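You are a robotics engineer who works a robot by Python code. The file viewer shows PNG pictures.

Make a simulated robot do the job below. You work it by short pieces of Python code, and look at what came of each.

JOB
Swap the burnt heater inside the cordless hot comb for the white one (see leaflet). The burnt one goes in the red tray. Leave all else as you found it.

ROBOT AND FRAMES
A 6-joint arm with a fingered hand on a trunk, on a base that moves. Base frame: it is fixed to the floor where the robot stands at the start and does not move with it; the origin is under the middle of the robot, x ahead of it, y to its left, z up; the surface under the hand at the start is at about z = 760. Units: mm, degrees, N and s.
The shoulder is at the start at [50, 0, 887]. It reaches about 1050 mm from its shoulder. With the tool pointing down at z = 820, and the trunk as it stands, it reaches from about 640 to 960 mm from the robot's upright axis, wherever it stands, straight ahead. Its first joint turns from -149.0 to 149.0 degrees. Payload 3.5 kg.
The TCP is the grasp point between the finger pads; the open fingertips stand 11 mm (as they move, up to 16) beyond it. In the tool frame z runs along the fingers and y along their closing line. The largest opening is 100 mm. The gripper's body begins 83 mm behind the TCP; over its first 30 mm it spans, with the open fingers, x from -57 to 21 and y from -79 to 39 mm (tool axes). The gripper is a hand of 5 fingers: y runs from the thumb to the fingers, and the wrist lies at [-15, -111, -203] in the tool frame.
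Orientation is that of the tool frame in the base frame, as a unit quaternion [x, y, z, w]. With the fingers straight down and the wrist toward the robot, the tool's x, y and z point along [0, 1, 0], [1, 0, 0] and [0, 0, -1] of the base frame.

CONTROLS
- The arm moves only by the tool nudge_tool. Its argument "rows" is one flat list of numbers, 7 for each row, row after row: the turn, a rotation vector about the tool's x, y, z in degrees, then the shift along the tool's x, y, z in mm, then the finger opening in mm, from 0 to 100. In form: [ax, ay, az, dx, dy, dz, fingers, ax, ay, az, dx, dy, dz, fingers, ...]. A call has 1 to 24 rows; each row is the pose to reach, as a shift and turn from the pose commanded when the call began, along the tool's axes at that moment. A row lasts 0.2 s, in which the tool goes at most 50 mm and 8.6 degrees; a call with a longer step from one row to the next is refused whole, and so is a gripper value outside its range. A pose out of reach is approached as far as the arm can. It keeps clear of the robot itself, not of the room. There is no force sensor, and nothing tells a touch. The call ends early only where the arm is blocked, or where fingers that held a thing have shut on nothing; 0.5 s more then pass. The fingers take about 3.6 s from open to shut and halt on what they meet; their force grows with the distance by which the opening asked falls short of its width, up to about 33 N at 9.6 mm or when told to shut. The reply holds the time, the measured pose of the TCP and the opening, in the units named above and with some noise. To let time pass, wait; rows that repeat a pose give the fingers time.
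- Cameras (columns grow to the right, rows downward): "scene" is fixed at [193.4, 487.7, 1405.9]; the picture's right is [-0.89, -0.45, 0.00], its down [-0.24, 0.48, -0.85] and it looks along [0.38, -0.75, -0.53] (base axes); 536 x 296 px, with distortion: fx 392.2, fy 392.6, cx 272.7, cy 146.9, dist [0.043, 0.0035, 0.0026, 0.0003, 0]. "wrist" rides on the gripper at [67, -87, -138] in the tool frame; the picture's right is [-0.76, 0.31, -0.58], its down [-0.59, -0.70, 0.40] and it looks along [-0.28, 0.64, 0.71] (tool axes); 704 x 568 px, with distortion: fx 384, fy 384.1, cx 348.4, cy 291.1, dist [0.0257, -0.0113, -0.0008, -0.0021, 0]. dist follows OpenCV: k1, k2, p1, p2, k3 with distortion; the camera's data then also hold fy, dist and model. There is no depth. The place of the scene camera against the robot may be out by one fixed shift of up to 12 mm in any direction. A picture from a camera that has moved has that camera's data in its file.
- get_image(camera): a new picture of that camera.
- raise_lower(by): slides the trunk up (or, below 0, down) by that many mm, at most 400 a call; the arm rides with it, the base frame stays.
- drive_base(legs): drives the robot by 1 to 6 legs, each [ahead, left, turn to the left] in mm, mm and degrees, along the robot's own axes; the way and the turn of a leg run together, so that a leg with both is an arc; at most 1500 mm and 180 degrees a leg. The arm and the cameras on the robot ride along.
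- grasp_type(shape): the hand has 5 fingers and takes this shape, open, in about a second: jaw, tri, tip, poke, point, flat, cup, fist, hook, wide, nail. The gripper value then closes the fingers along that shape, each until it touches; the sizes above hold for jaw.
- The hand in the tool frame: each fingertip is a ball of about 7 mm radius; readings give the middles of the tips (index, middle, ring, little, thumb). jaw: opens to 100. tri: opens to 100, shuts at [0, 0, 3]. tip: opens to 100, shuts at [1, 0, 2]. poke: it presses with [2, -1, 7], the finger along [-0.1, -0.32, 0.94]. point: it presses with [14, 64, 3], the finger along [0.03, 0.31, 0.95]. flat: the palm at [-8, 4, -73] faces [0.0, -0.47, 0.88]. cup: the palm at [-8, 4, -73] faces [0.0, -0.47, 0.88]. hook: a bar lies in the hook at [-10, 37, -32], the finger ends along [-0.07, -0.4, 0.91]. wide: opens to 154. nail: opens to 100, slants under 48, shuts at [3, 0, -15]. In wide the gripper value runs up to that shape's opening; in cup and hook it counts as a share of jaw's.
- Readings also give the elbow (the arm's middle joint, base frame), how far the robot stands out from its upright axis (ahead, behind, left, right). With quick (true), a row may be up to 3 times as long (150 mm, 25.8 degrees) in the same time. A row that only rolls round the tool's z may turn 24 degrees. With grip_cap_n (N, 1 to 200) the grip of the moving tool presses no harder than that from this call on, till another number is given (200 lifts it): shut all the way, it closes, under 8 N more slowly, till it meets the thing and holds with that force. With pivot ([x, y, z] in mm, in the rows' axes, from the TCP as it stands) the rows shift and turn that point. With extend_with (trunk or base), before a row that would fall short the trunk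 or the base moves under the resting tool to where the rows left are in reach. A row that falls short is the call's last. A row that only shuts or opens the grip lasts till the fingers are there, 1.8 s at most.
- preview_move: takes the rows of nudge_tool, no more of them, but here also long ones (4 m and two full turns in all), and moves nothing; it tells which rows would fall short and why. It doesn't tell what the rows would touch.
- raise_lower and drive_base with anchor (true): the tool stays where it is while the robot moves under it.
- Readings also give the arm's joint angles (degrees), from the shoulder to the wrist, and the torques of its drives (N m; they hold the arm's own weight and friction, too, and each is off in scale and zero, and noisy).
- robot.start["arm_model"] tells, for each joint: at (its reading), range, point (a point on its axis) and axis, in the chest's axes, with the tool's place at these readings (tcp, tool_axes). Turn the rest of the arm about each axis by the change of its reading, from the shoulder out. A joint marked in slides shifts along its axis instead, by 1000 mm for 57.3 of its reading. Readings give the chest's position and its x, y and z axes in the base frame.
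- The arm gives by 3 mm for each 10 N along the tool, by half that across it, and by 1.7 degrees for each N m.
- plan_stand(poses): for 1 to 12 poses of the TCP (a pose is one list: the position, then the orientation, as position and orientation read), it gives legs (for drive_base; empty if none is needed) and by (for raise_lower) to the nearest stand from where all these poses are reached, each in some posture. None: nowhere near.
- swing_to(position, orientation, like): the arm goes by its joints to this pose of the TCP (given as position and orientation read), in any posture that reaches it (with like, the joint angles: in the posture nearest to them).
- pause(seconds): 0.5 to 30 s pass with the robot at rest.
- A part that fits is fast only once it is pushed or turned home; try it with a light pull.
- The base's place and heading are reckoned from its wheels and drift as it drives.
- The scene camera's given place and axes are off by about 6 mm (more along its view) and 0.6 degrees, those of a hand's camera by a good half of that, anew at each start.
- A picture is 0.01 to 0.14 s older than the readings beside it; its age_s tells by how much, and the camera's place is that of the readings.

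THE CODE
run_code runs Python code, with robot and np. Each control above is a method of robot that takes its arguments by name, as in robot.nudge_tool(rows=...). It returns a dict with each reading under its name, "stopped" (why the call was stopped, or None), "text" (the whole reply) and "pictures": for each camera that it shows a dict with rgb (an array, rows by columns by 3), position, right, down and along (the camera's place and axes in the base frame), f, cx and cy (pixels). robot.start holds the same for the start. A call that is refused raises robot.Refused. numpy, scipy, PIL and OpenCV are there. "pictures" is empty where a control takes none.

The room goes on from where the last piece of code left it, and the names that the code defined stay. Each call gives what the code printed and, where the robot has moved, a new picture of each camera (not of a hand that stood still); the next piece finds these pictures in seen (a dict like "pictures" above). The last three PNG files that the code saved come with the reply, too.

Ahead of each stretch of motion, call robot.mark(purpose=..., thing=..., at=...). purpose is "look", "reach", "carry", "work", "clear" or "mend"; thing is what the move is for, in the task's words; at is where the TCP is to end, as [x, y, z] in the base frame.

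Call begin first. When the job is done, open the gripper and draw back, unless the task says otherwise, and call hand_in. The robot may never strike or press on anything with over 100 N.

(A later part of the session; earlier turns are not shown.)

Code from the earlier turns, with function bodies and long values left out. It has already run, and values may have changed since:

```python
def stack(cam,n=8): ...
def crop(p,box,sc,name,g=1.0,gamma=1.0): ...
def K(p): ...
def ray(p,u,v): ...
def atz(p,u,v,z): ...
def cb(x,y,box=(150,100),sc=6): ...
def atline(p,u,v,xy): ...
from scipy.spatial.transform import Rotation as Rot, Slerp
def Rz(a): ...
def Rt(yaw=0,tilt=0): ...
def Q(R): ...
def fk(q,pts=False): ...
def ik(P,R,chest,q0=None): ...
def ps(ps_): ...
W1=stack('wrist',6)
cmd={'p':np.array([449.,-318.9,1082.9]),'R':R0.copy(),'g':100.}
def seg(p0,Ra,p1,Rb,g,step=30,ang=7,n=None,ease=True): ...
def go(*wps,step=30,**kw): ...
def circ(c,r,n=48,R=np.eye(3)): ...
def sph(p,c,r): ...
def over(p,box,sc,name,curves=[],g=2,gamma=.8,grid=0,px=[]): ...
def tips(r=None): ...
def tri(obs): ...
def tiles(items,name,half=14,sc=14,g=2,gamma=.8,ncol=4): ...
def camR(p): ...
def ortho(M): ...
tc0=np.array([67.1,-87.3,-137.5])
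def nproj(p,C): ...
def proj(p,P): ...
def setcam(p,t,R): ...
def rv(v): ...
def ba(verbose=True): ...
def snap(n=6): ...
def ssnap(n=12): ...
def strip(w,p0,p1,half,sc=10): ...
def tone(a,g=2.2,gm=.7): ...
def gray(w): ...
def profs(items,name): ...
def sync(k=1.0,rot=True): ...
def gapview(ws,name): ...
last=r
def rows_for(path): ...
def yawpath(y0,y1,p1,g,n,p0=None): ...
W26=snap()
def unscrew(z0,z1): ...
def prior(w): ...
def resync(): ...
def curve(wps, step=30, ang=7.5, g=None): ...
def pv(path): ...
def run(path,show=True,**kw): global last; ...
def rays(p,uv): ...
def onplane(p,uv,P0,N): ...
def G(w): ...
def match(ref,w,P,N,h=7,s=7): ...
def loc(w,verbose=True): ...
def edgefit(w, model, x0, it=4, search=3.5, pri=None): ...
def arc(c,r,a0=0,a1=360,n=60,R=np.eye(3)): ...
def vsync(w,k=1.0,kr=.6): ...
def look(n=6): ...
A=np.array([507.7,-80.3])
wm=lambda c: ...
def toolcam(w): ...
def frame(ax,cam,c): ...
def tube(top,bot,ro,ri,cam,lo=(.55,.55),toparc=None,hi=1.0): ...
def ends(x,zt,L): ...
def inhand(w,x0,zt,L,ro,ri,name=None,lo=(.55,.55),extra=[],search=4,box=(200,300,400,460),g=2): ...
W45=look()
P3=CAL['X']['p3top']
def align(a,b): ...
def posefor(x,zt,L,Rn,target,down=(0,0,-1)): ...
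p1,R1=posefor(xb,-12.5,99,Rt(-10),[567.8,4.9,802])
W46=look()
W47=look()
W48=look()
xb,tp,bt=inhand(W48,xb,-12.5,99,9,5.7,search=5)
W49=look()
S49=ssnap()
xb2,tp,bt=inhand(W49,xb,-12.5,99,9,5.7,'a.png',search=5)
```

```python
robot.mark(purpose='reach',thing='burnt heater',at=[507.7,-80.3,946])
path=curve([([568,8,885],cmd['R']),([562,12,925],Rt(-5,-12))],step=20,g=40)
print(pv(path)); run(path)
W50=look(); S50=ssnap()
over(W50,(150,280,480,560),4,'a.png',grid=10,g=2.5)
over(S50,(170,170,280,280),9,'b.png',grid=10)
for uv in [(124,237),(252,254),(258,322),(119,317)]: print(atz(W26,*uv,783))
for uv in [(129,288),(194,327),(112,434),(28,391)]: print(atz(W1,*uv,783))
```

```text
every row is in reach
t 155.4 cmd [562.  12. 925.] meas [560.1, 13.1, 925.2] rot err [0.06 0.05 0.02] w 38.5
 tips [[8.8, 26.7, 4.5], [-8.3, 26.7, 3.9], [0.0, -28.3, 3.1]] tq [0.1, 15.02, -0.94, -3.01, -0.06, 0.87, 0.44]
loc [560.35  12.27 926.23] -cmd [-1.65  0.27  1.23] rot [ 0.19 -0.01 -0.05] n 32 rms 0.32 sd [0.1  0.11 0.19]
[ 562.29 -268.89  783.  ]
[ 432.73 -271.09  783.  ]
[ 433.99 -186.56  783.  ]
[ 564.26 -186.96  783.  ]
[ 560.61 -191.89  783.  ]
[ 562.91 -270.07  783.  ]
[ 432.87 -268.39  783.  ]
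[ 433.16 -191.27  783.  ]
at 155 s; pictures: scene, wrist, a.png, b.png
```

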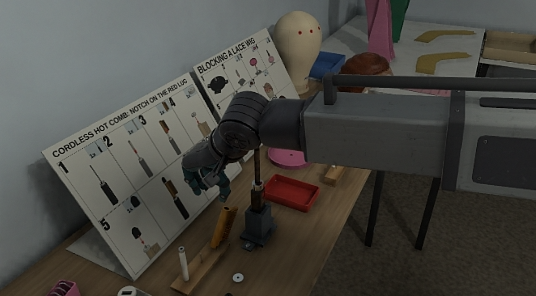

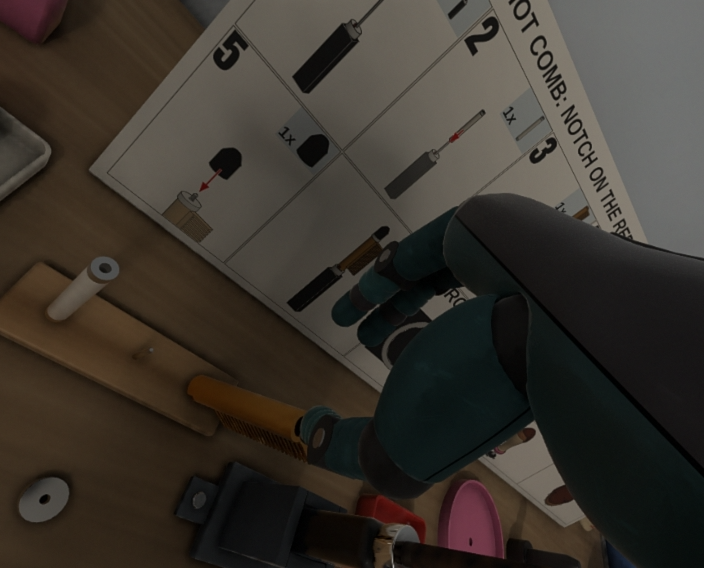

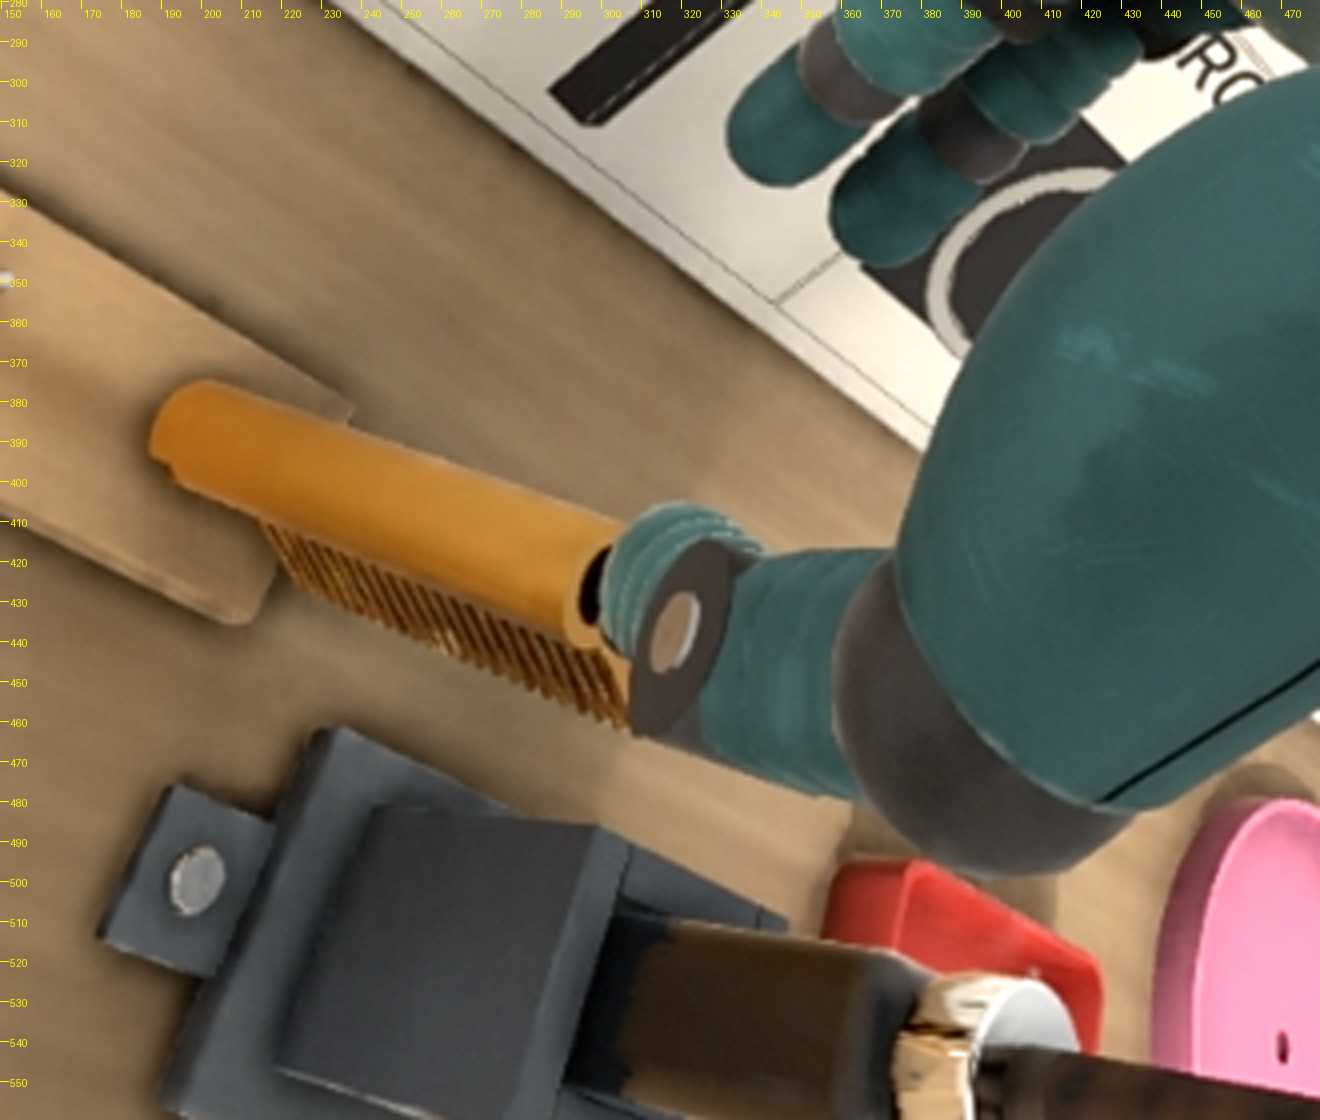

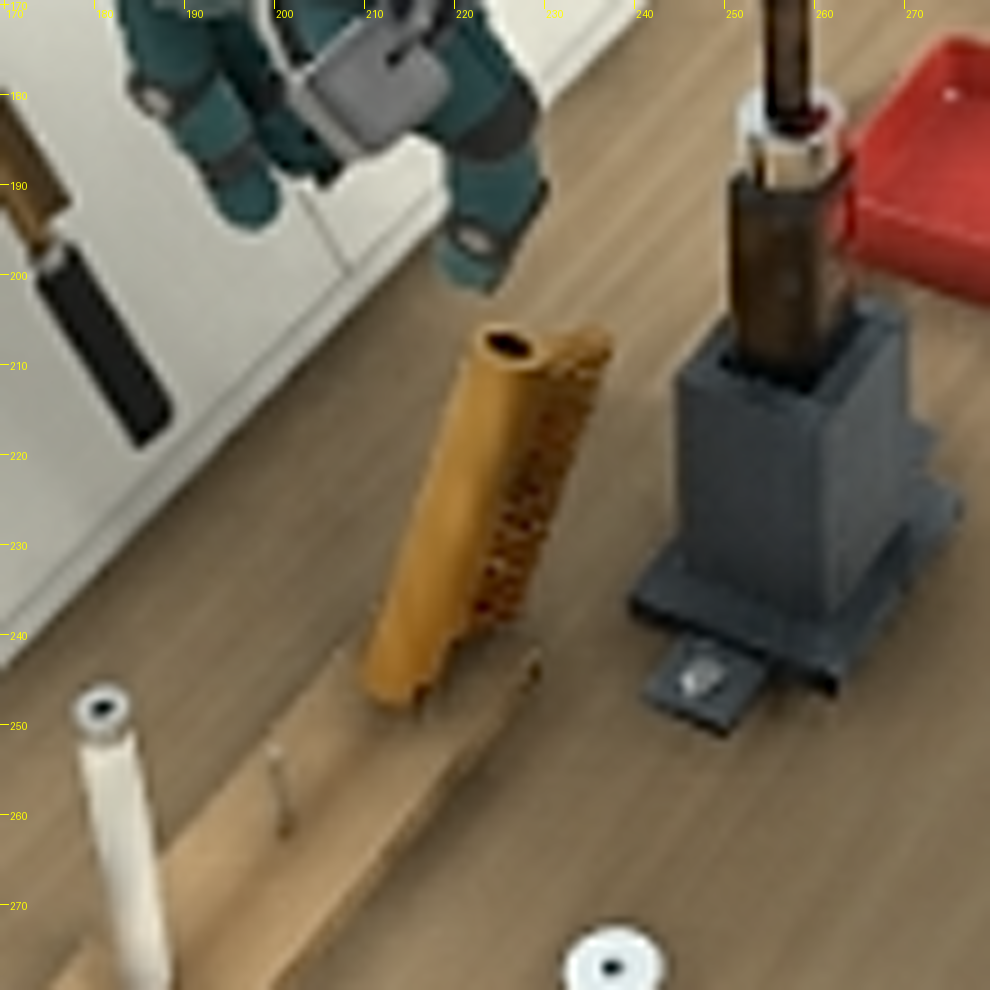

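```python
CH=np.array(last['chest position']); RS=Rt(22,-90); print(RS)
G0=np.array([507.7,-80.3,946])-3.0*RS[:,2]
pathA=curve([([520,0,945],Rt(10,-55)),(G0-40*RS[:,2],RS)],step=25,g=40)
def joints(path,q=None,every=2):
    q=np.array(last['joint angles']) if q is None else q
    for i,(p,R,g) in enumerate(path):
        q=ik(p,R,CH,q)
        if i%every==0 or i==len(path)-1: print(p,q.round(1))
    return q
q=joints(pathA)
pB=seg(G0-40*RS[:,2],RS,G0,RS,30,n=1)+seg(G0,RS,G0+[0,0,128],RS,0,n=4)+seg(G0+[0,0,128],RS,[500,-200,1050],Rt(35,-30),0,n=3)+seg([500,-200,1050],Rt(35,-30),[498,-230,775],Rt(72),0,n=3)
q=joints(pB,q,1)
print(len(pathA),pv(pathA+pB))
```

```text
[[-0.    0.93  0.37]
 [ 0.    0.37 -0.93]
 [-1.    0.   -0.  ]]
[554.54  11.58 929.89] [ -6.3  82.3   0.    8.2 -28.  -48.7  14.9]
[540.25   8.54 938.39] [ -9.8  81.    0.    7.3 -42.7 -49.2  15.7]
[526.81   3.34 943.87] [-12.5  78.5   0.    6.4 -57.4 -49.5  16.6]
[514.24  -4.22 945.32] [-14.4  74.4  -0.    5.6 -74.3 -48.9  20.4]
[502.49 -19.69 945.82] [-14.4  69.1  -0.    4.7 -94.2 -48.3  27.9]
[491.59 -40.43 946.  ] [ -12.3   63.4    0.     4.2 -115.5  -49.5   36.2]
[506.58 -77.52 946.  ] [  -7.8   63.7    0.     4.6 -118.9  -45.7   38.3]
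[506.58 -77.52 972.  ] [  -7.8   66.2   -0.     4.  -116.7  -44.6   35.2]
[ 506.58  -77.52 1010.  ] [  -7.8   69.9    0.     3.1 -113.2  -43.    30.3]
[ 506.58  -77.52 1048.  ] [  -7.8   73.8   -0.     2.5 -109.2  -41.6   24.9]
[ 506.58  -77.52 1074.  ] [  -7.8   76.6   -0.     2.1 -106.2  -40.7   20.9]
[ 504.63 -113.81 1066.89] [ -0.9  82.7   0.    1.1 -71.5 -27.7  -3.4]
[ 501.95 -163.71 1057.11] [ 11.2  89.8  -0.    2.1  -4.1 -33.4 -57.6]
[ 500. -200. 1050.] [ 20.   92.5  -0.    4.7  20.1 -50.  -72.2]
[ 499.41 -208.89  968.52] [ 23.7  86.   -0.    7.3  30.9 -58.4 -87. ]
[ 498.59 -221.11  856.48] [  26.8   77.9    0.    12.2   36.7  -71.9 -100.9]
[ 498. -230.  775.] [  27.8   72.5    0.    16.5   36.8  -81.8 -108.3]
11 every row is in reach
at 155 s; pictures: scene, wrist
```

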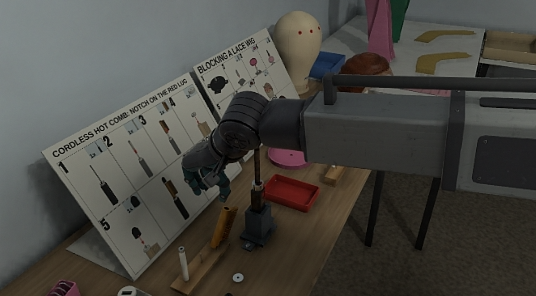

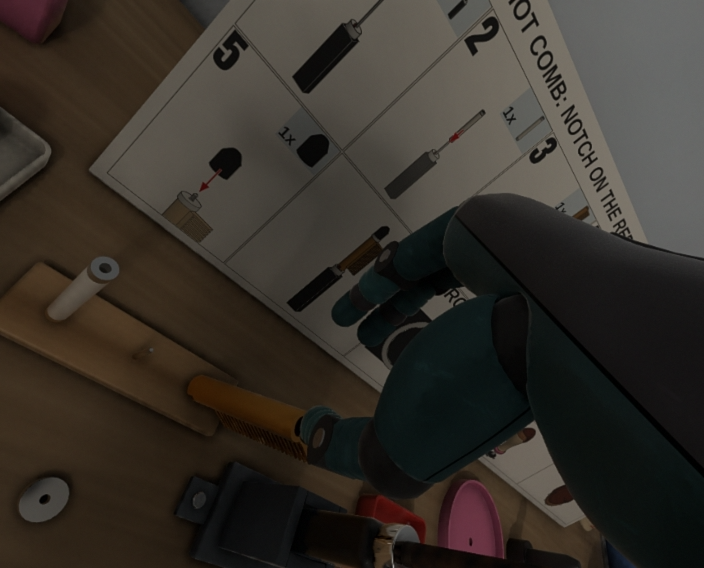

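```python
cmd['p']=cmd['p']+[-.8,0,.7]
pathA=curve([([520,0,945],Rt(10,-55)),(G0-40*RS[:,2],RS)],step=25,g=40)+seg(G0-40*RS[:,2],RS,G0-15*RS[:,2],RS,34,n=3)
run(pathA)
W51=look(); S51=ssnap()
cs=[circ([*A,901],12.5),circ([*A,990],5.25),circ([*A,1011.4],2),circ([*A,946],5.25)]
over(W51,(0,0,704,568),2,'a.png',cs,grid=50,g=2)
over(S51,(190,110,300,230),9,'b.png',cs,grid=10)
```

```text
t 158.6 cmd [500.96 -63.61 946.  ] meas [502.0, -65.1, 946.1] rot err [-0.02 -0.18 -0.03] w 35.0
 tips [[9.2, 23.6, 4.2], [-9.8, 23.2, 3.1], [0.1, -24.9, 3.1]] tq [-0.53, 12.95, -1.04, -10.53, -0.45, -0.68, 0.48]
loc [501.3  -63.04 945.58] -cmd [ 0.34  0.57 -0.42] rot [-0.04 -0.34 -0.14] n 29 rms 0.28 sd [0.15 0.32 0.28]
at 159 s; pictures: scene, wrist, a.png, b.png
```

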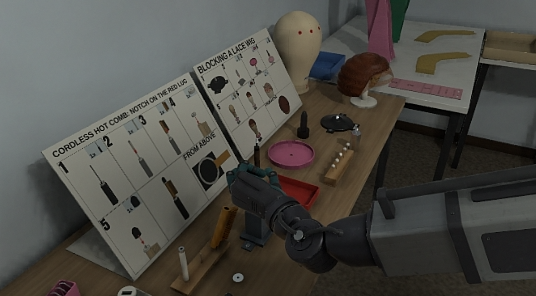

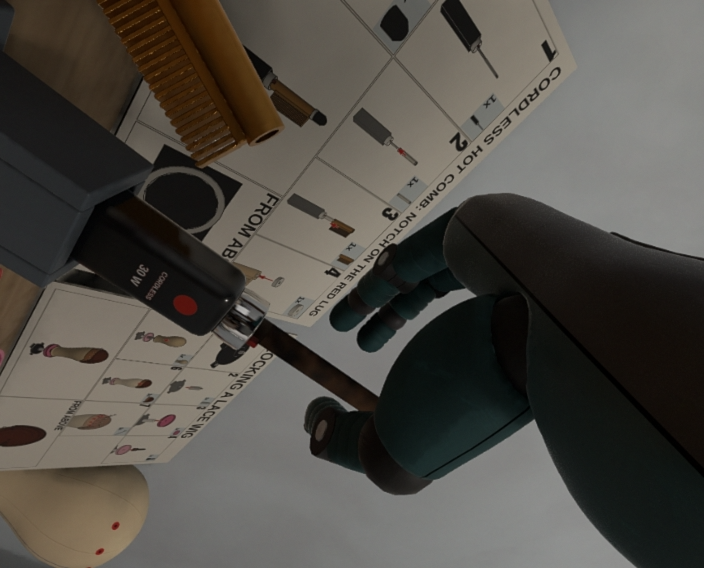

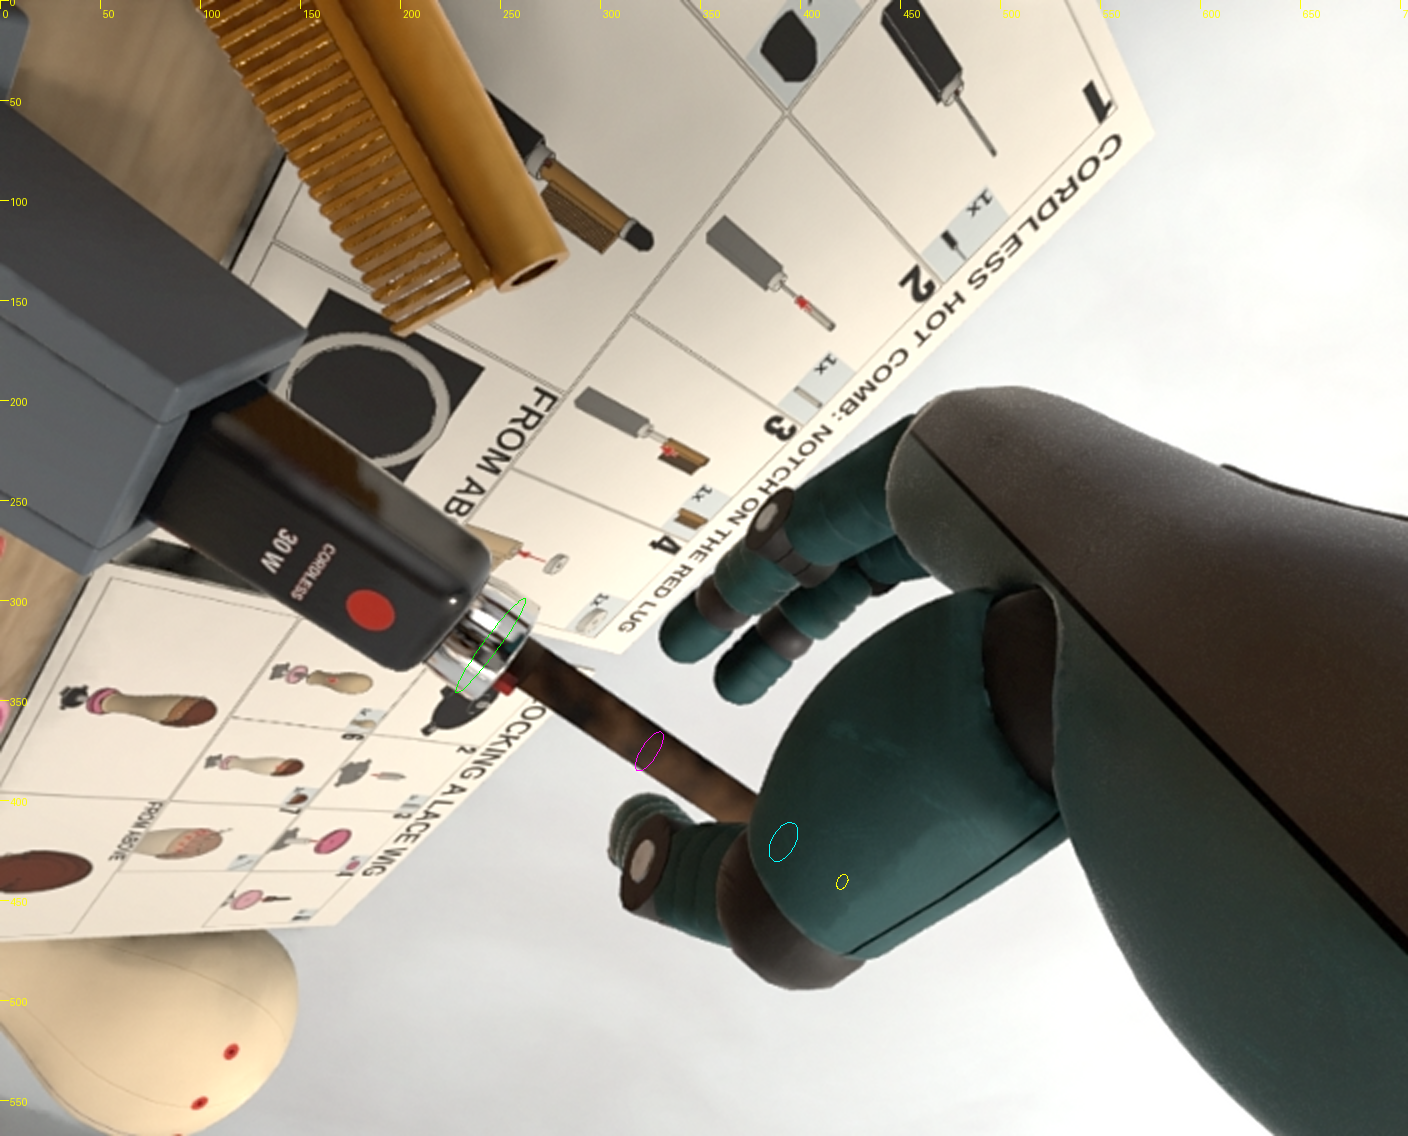

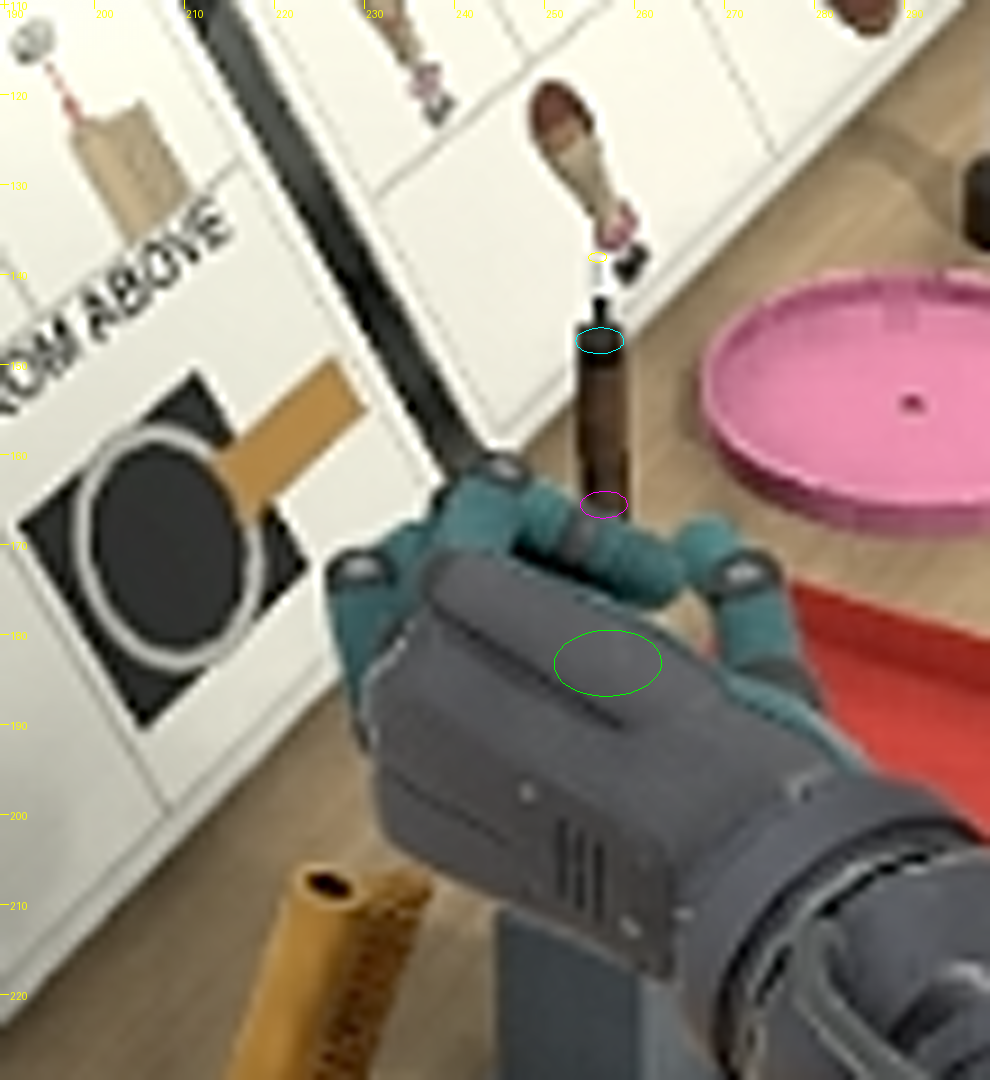

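```python
go(dict(p=G0+[0,0,1]+0.3*RS[:,2],g=24,n=2),dict(g=0),grip_cap_n=8)
W52=look(); S52=ssnap(); T=tips()
over(W52,(180,250,420,470),6,'a.png',[circ([*A,904],12.5),circ([*A,946],5.25)]+[sph(W52,T[i],7) for i in (0,1,4)],grid=10,g=2.5)
```

```text
t 161.5 cmd [506.69 -77.8  947.  ] meas [506.6, -78.2, 946.5] rot err [-0.02 -0.18 -0.03] w 6.8
 tips [[8.1, 9.2, 2.7], [-9.3, 9.5, 2.6], [-0.4, -10.8, 2.6]] tq [-0.63, 12.85, -1.01, -10.05, -0.42, -0.77, 0.45]
loc [507.23 -78.2  946.57] -cmd [ 0.55 -0.41 -0.43] rot [-0.02 -0.37 -0.12] n 30 rms 0.27 sd [0.16 0.32 0.29]
at 161 s; pictures: scene, wrist, a.png
```

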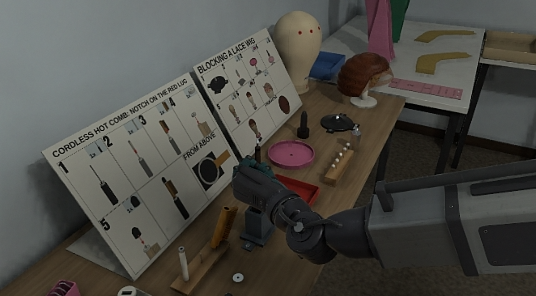

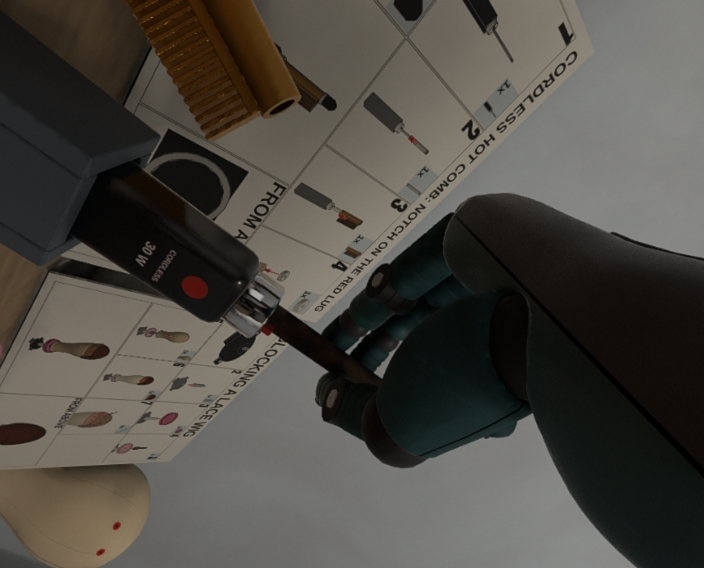

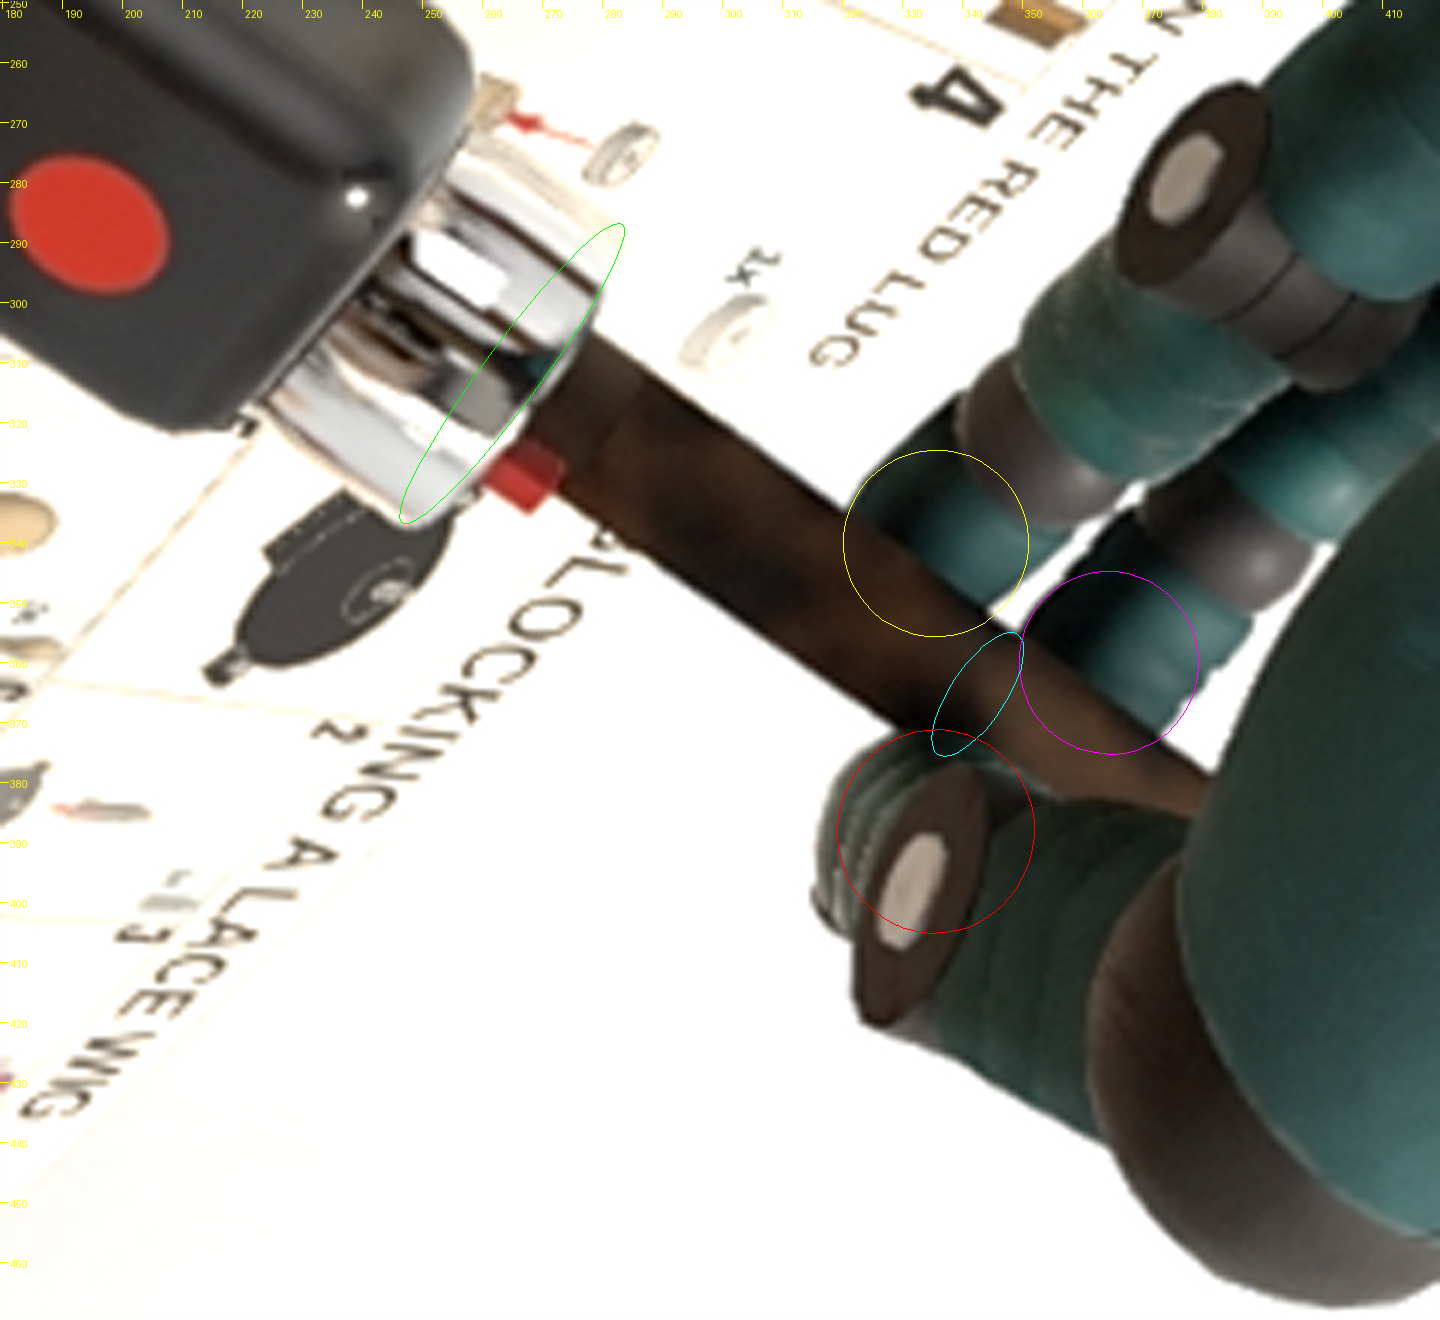

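```python
cmd['R']=rv([0,-.22,-.06])@cmd['R']
robot.mark(purpose='carry',thing='burnt heater',at=[498,-230,775])
go(dict(d=[0,0,30],n=5,ease=False))
W53=look()
over(W53,(130,200,420,470),5,'a.png',[circ([*A,904.2],12.5),circ([*A,934],5.25)],grid=10,g=2)
```

```text
t 162.9 cmd [506.69 -77.8  977.  ] meas [507.6, -79.3, 979.4] rot err [ 0.11 -0.05  0.03] w 5.7
 tips [[8.5, 9.2, 2.7], [-7.4, 8.7, 3.0], [-0.3, -11.9, 3.3]] tq [0.02, 12.7, -1.03, -9.41, -0.51, -0.68, 0.46]
loc [507.21 -77.83 977.55] -cmd [ 0.52 -0.03  0.55] rot [ 0.1  -0.1  -0.01] n 34 rms 0.30 sd [0.16 0.31 0.31]
at 163 s; pictures: scene, wrist, a.png
```

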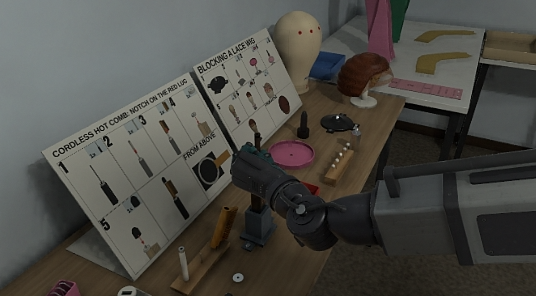

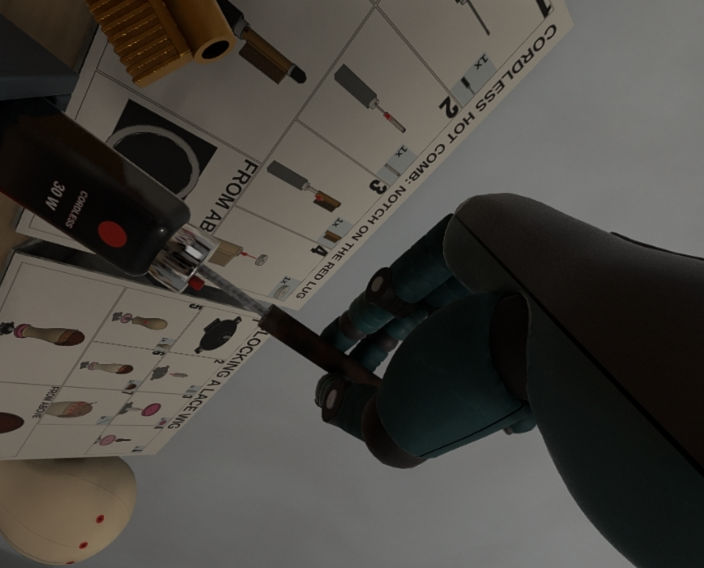

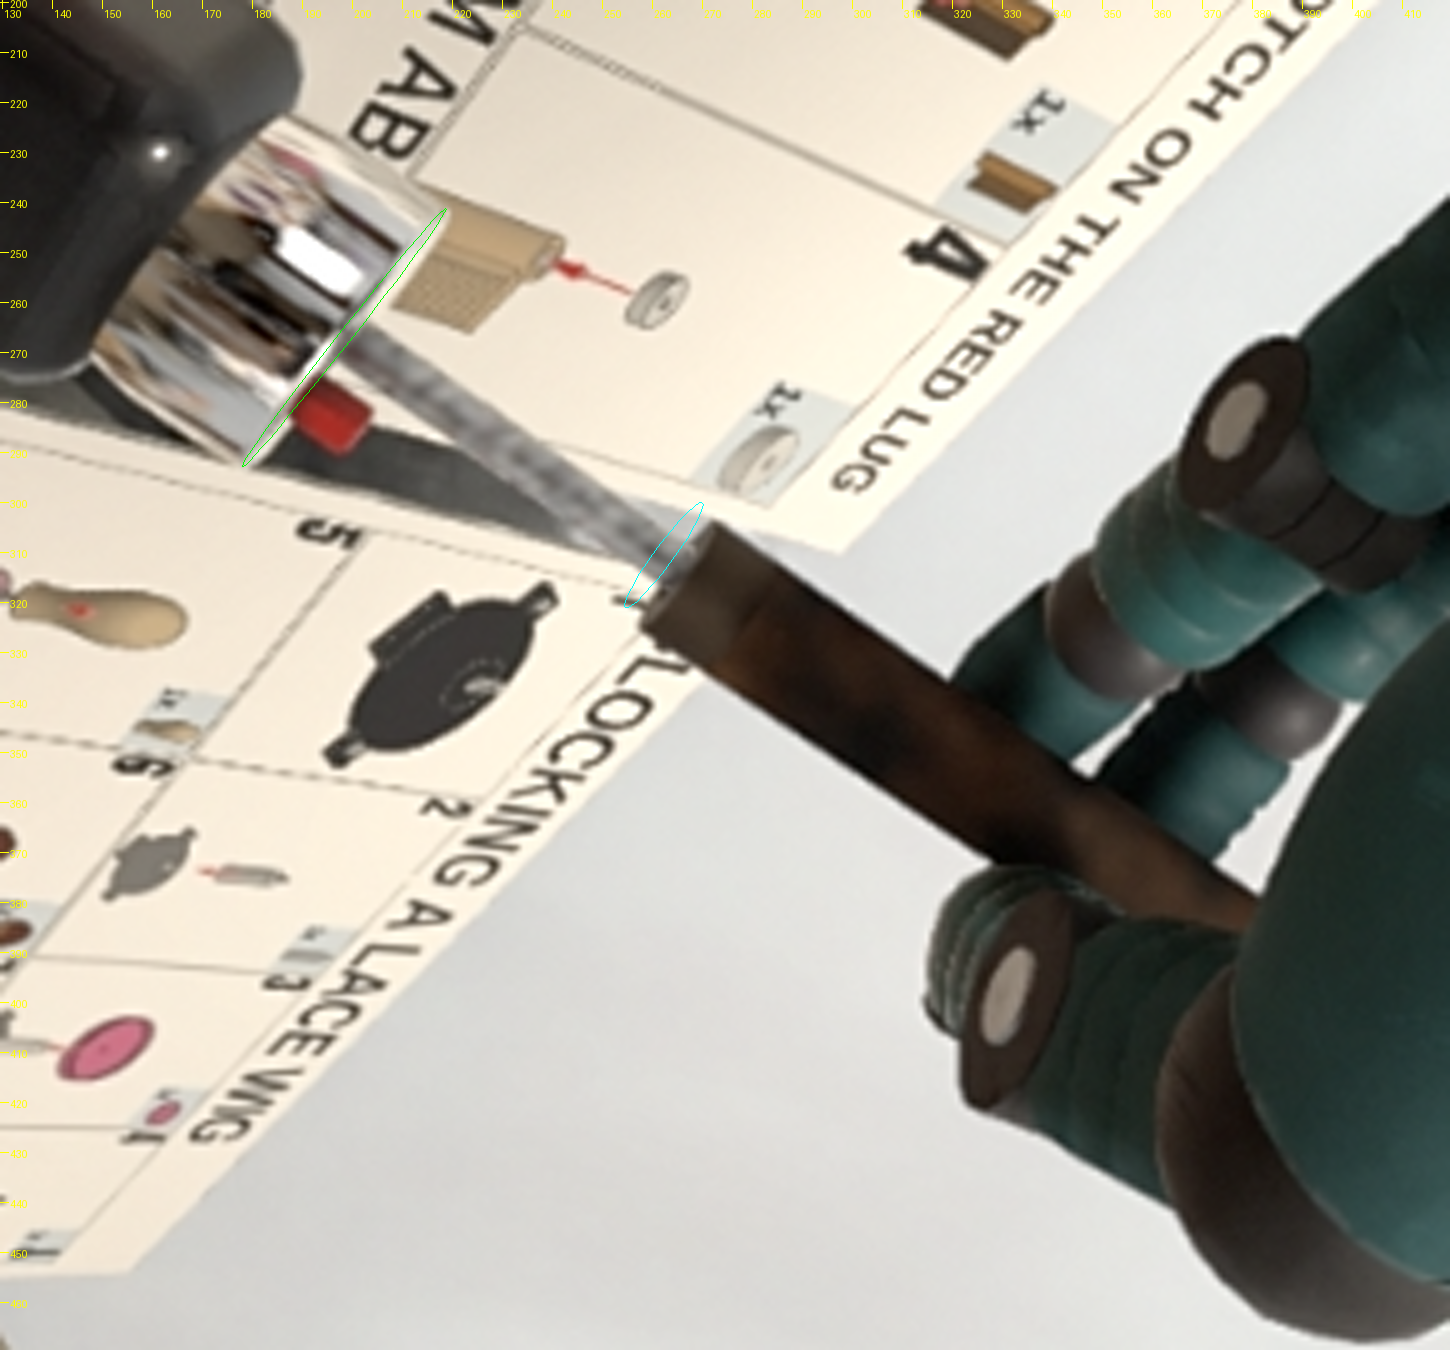

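```python
go(dict(d=[-.4,0,92],n=8))
W54=look(); S54=ssnap()
over(W54,(170,240,330,370),9,'a.png',[circ([*A,1011.4],2),circ([*A,1005],2)],grid=10,g=1.8)
over(S54,(225,90,295,210),10,'b.png',[circ([*A,1011.4],2),circ([*A,904],12.5)],grid=10,g=1.5)
```

```text
t 164.8 cmd [ 506.29  -77.8  1069.  ] meas [506.4, -78.7, 1069.3] rot err [0.02 0.11 0.07] w 6.3
 tips [[9.6, 7.1, 2.1], [-9.3, 8.3, 3.2], [-0.9, -11.5, 1.8]] tq [-0.61, 12.38, -0.93, -5.24, -0.53, -0.45, 0.51]
loc [ 506.41  -78.43 1069.11] -cmd [ 0.12 -0.63  0.11] rot [ 0.13 -0.05  0.  ] n 32 rms 0.26 sd [0.23 0.46 0.43]
at 165 s; pictures: scene, wrist, a.png, b.png
```

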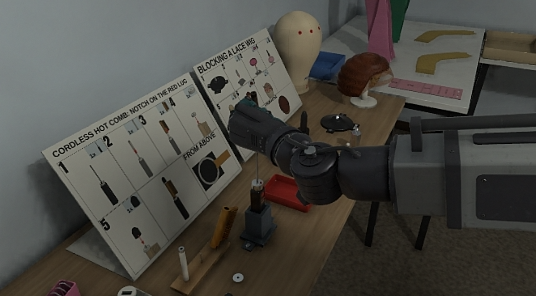

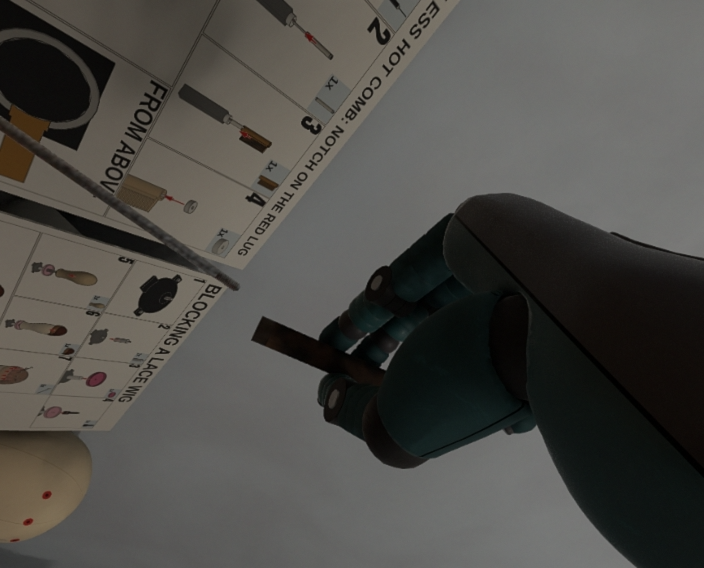

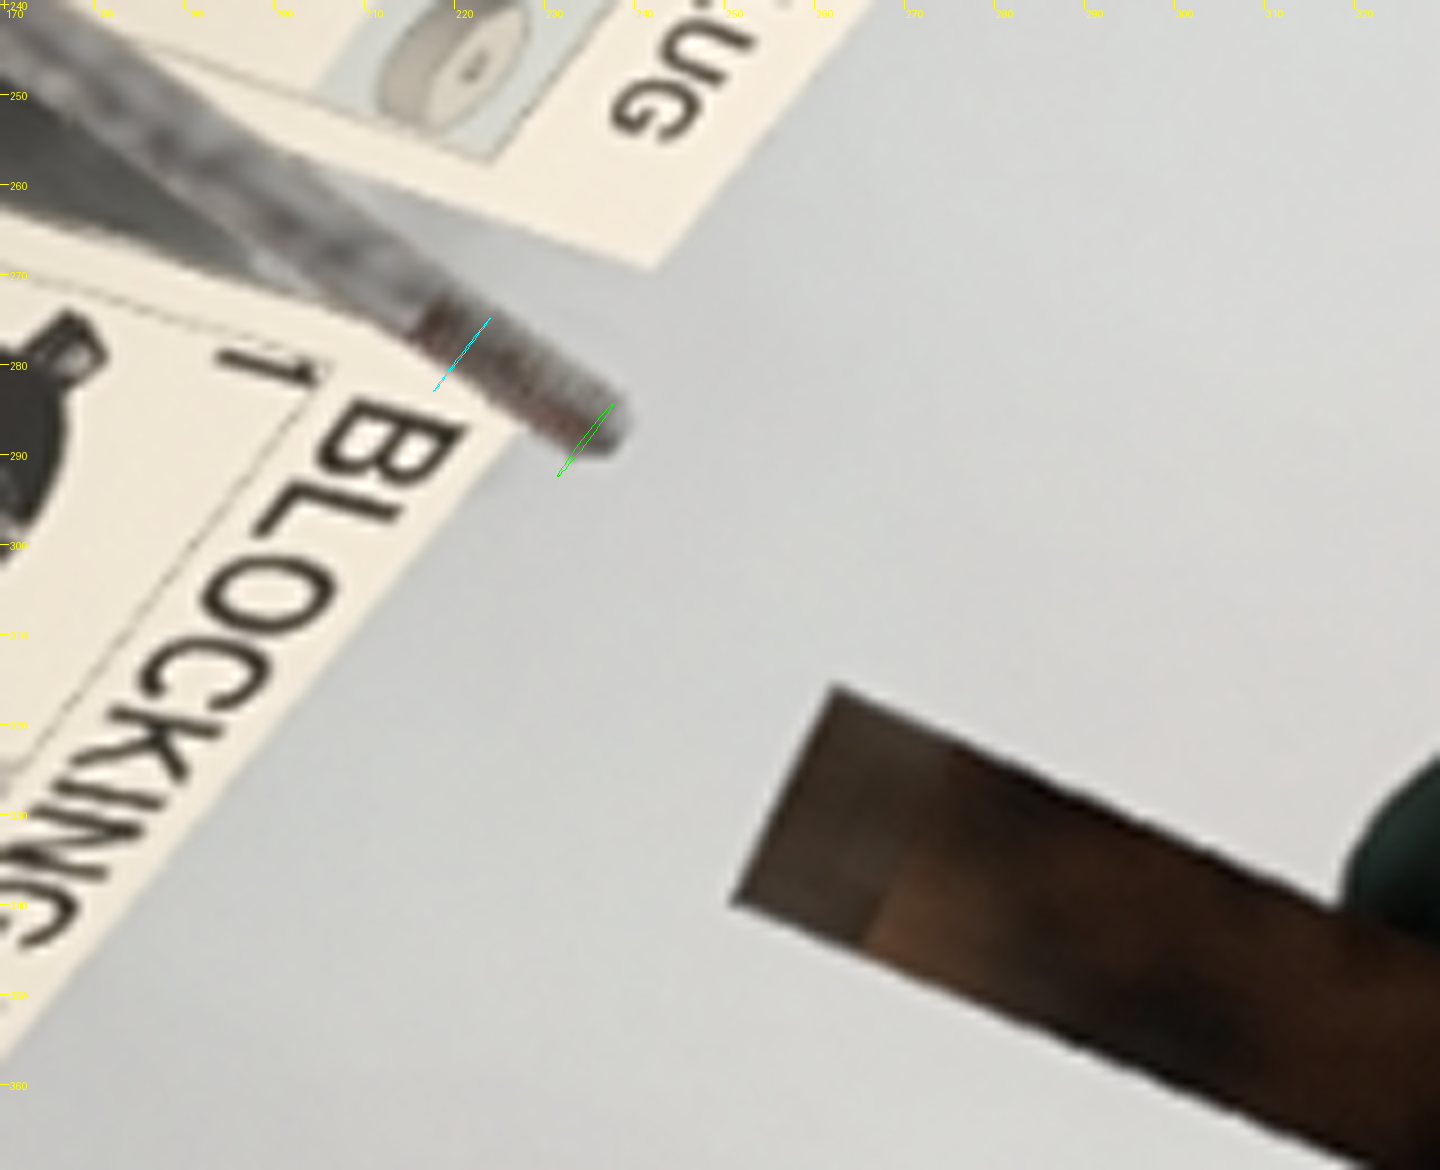

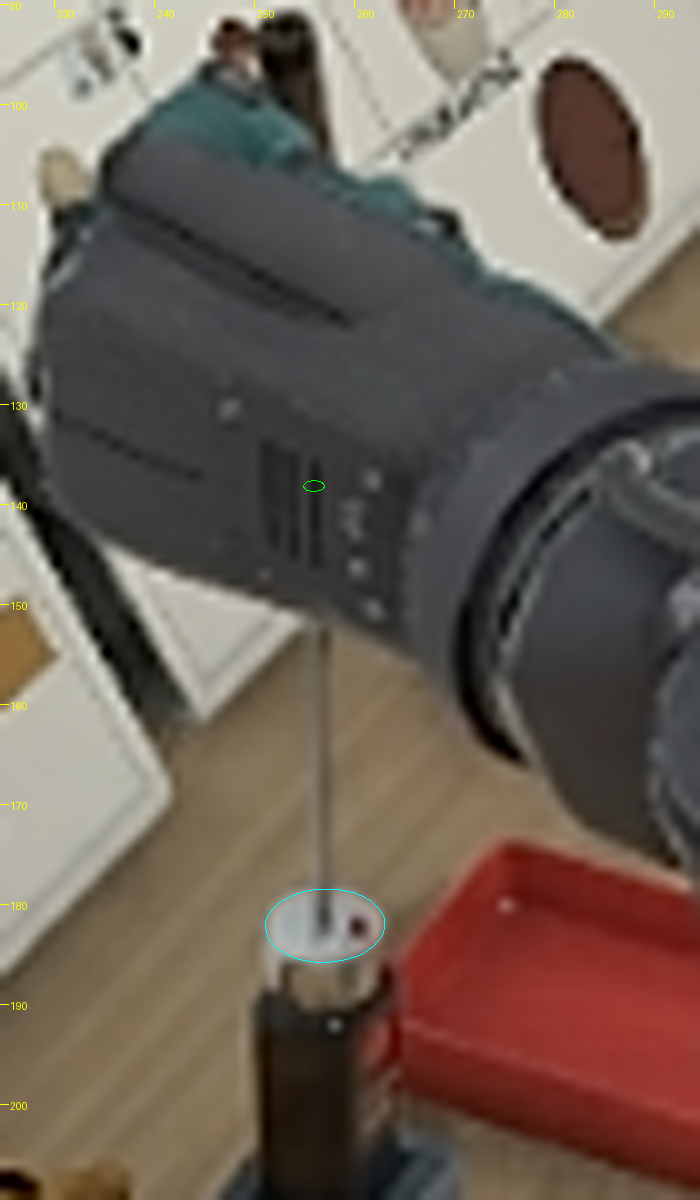

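```python
RT=Rt(72,0)
path=curve([([505,-150,1075],Rt(30,-58)),([499,-225,1010],Rt(50,-18)),([498,-231,890],RT),([498,-231,825],RT)],step=32)
print(len(path),pv(path))
print(min(np.linalg.norm((p+R@tc0)[:2]-A) for p,R,g in path))
run(path)
W55=look(); S55=ssnap()
over(W55,(0,0,704,568),2,'a.png',[np.array([[433,-189,783],[563,-189,783],[563,-270,783],[433,-270,783],[433,-189,783]])],grid=50,g=2)
over(S55,(225,120,345,230),10,'b.png',grid=10,g=1.8)
```

```text
17 every row is in reach
155.86049161896727
t 169.4 cmd [ 498. -231.  825.] meas [495.1, -233.8, 827.5] rot err [0.02 0.11 0.17] w 9.4
 tips [[8.2, 7.9, 1.8], [-9.0, 6.6, 2.5], [0.1, -10.5, 2.2]] tq [-0.47, 17.04, -1.14, -5.7, 0.71, -0.08, 0.39]
loc [ 495.58 -232.95  826.71] -cmd [-2.42 -1.95  1.71] rot [-0.03  0.02  0.2 ] n 11 rms 0.15 sd [0.74 0.47 0.56]
at 169 s; pictures: scene, wrist, a.png, b.png
```

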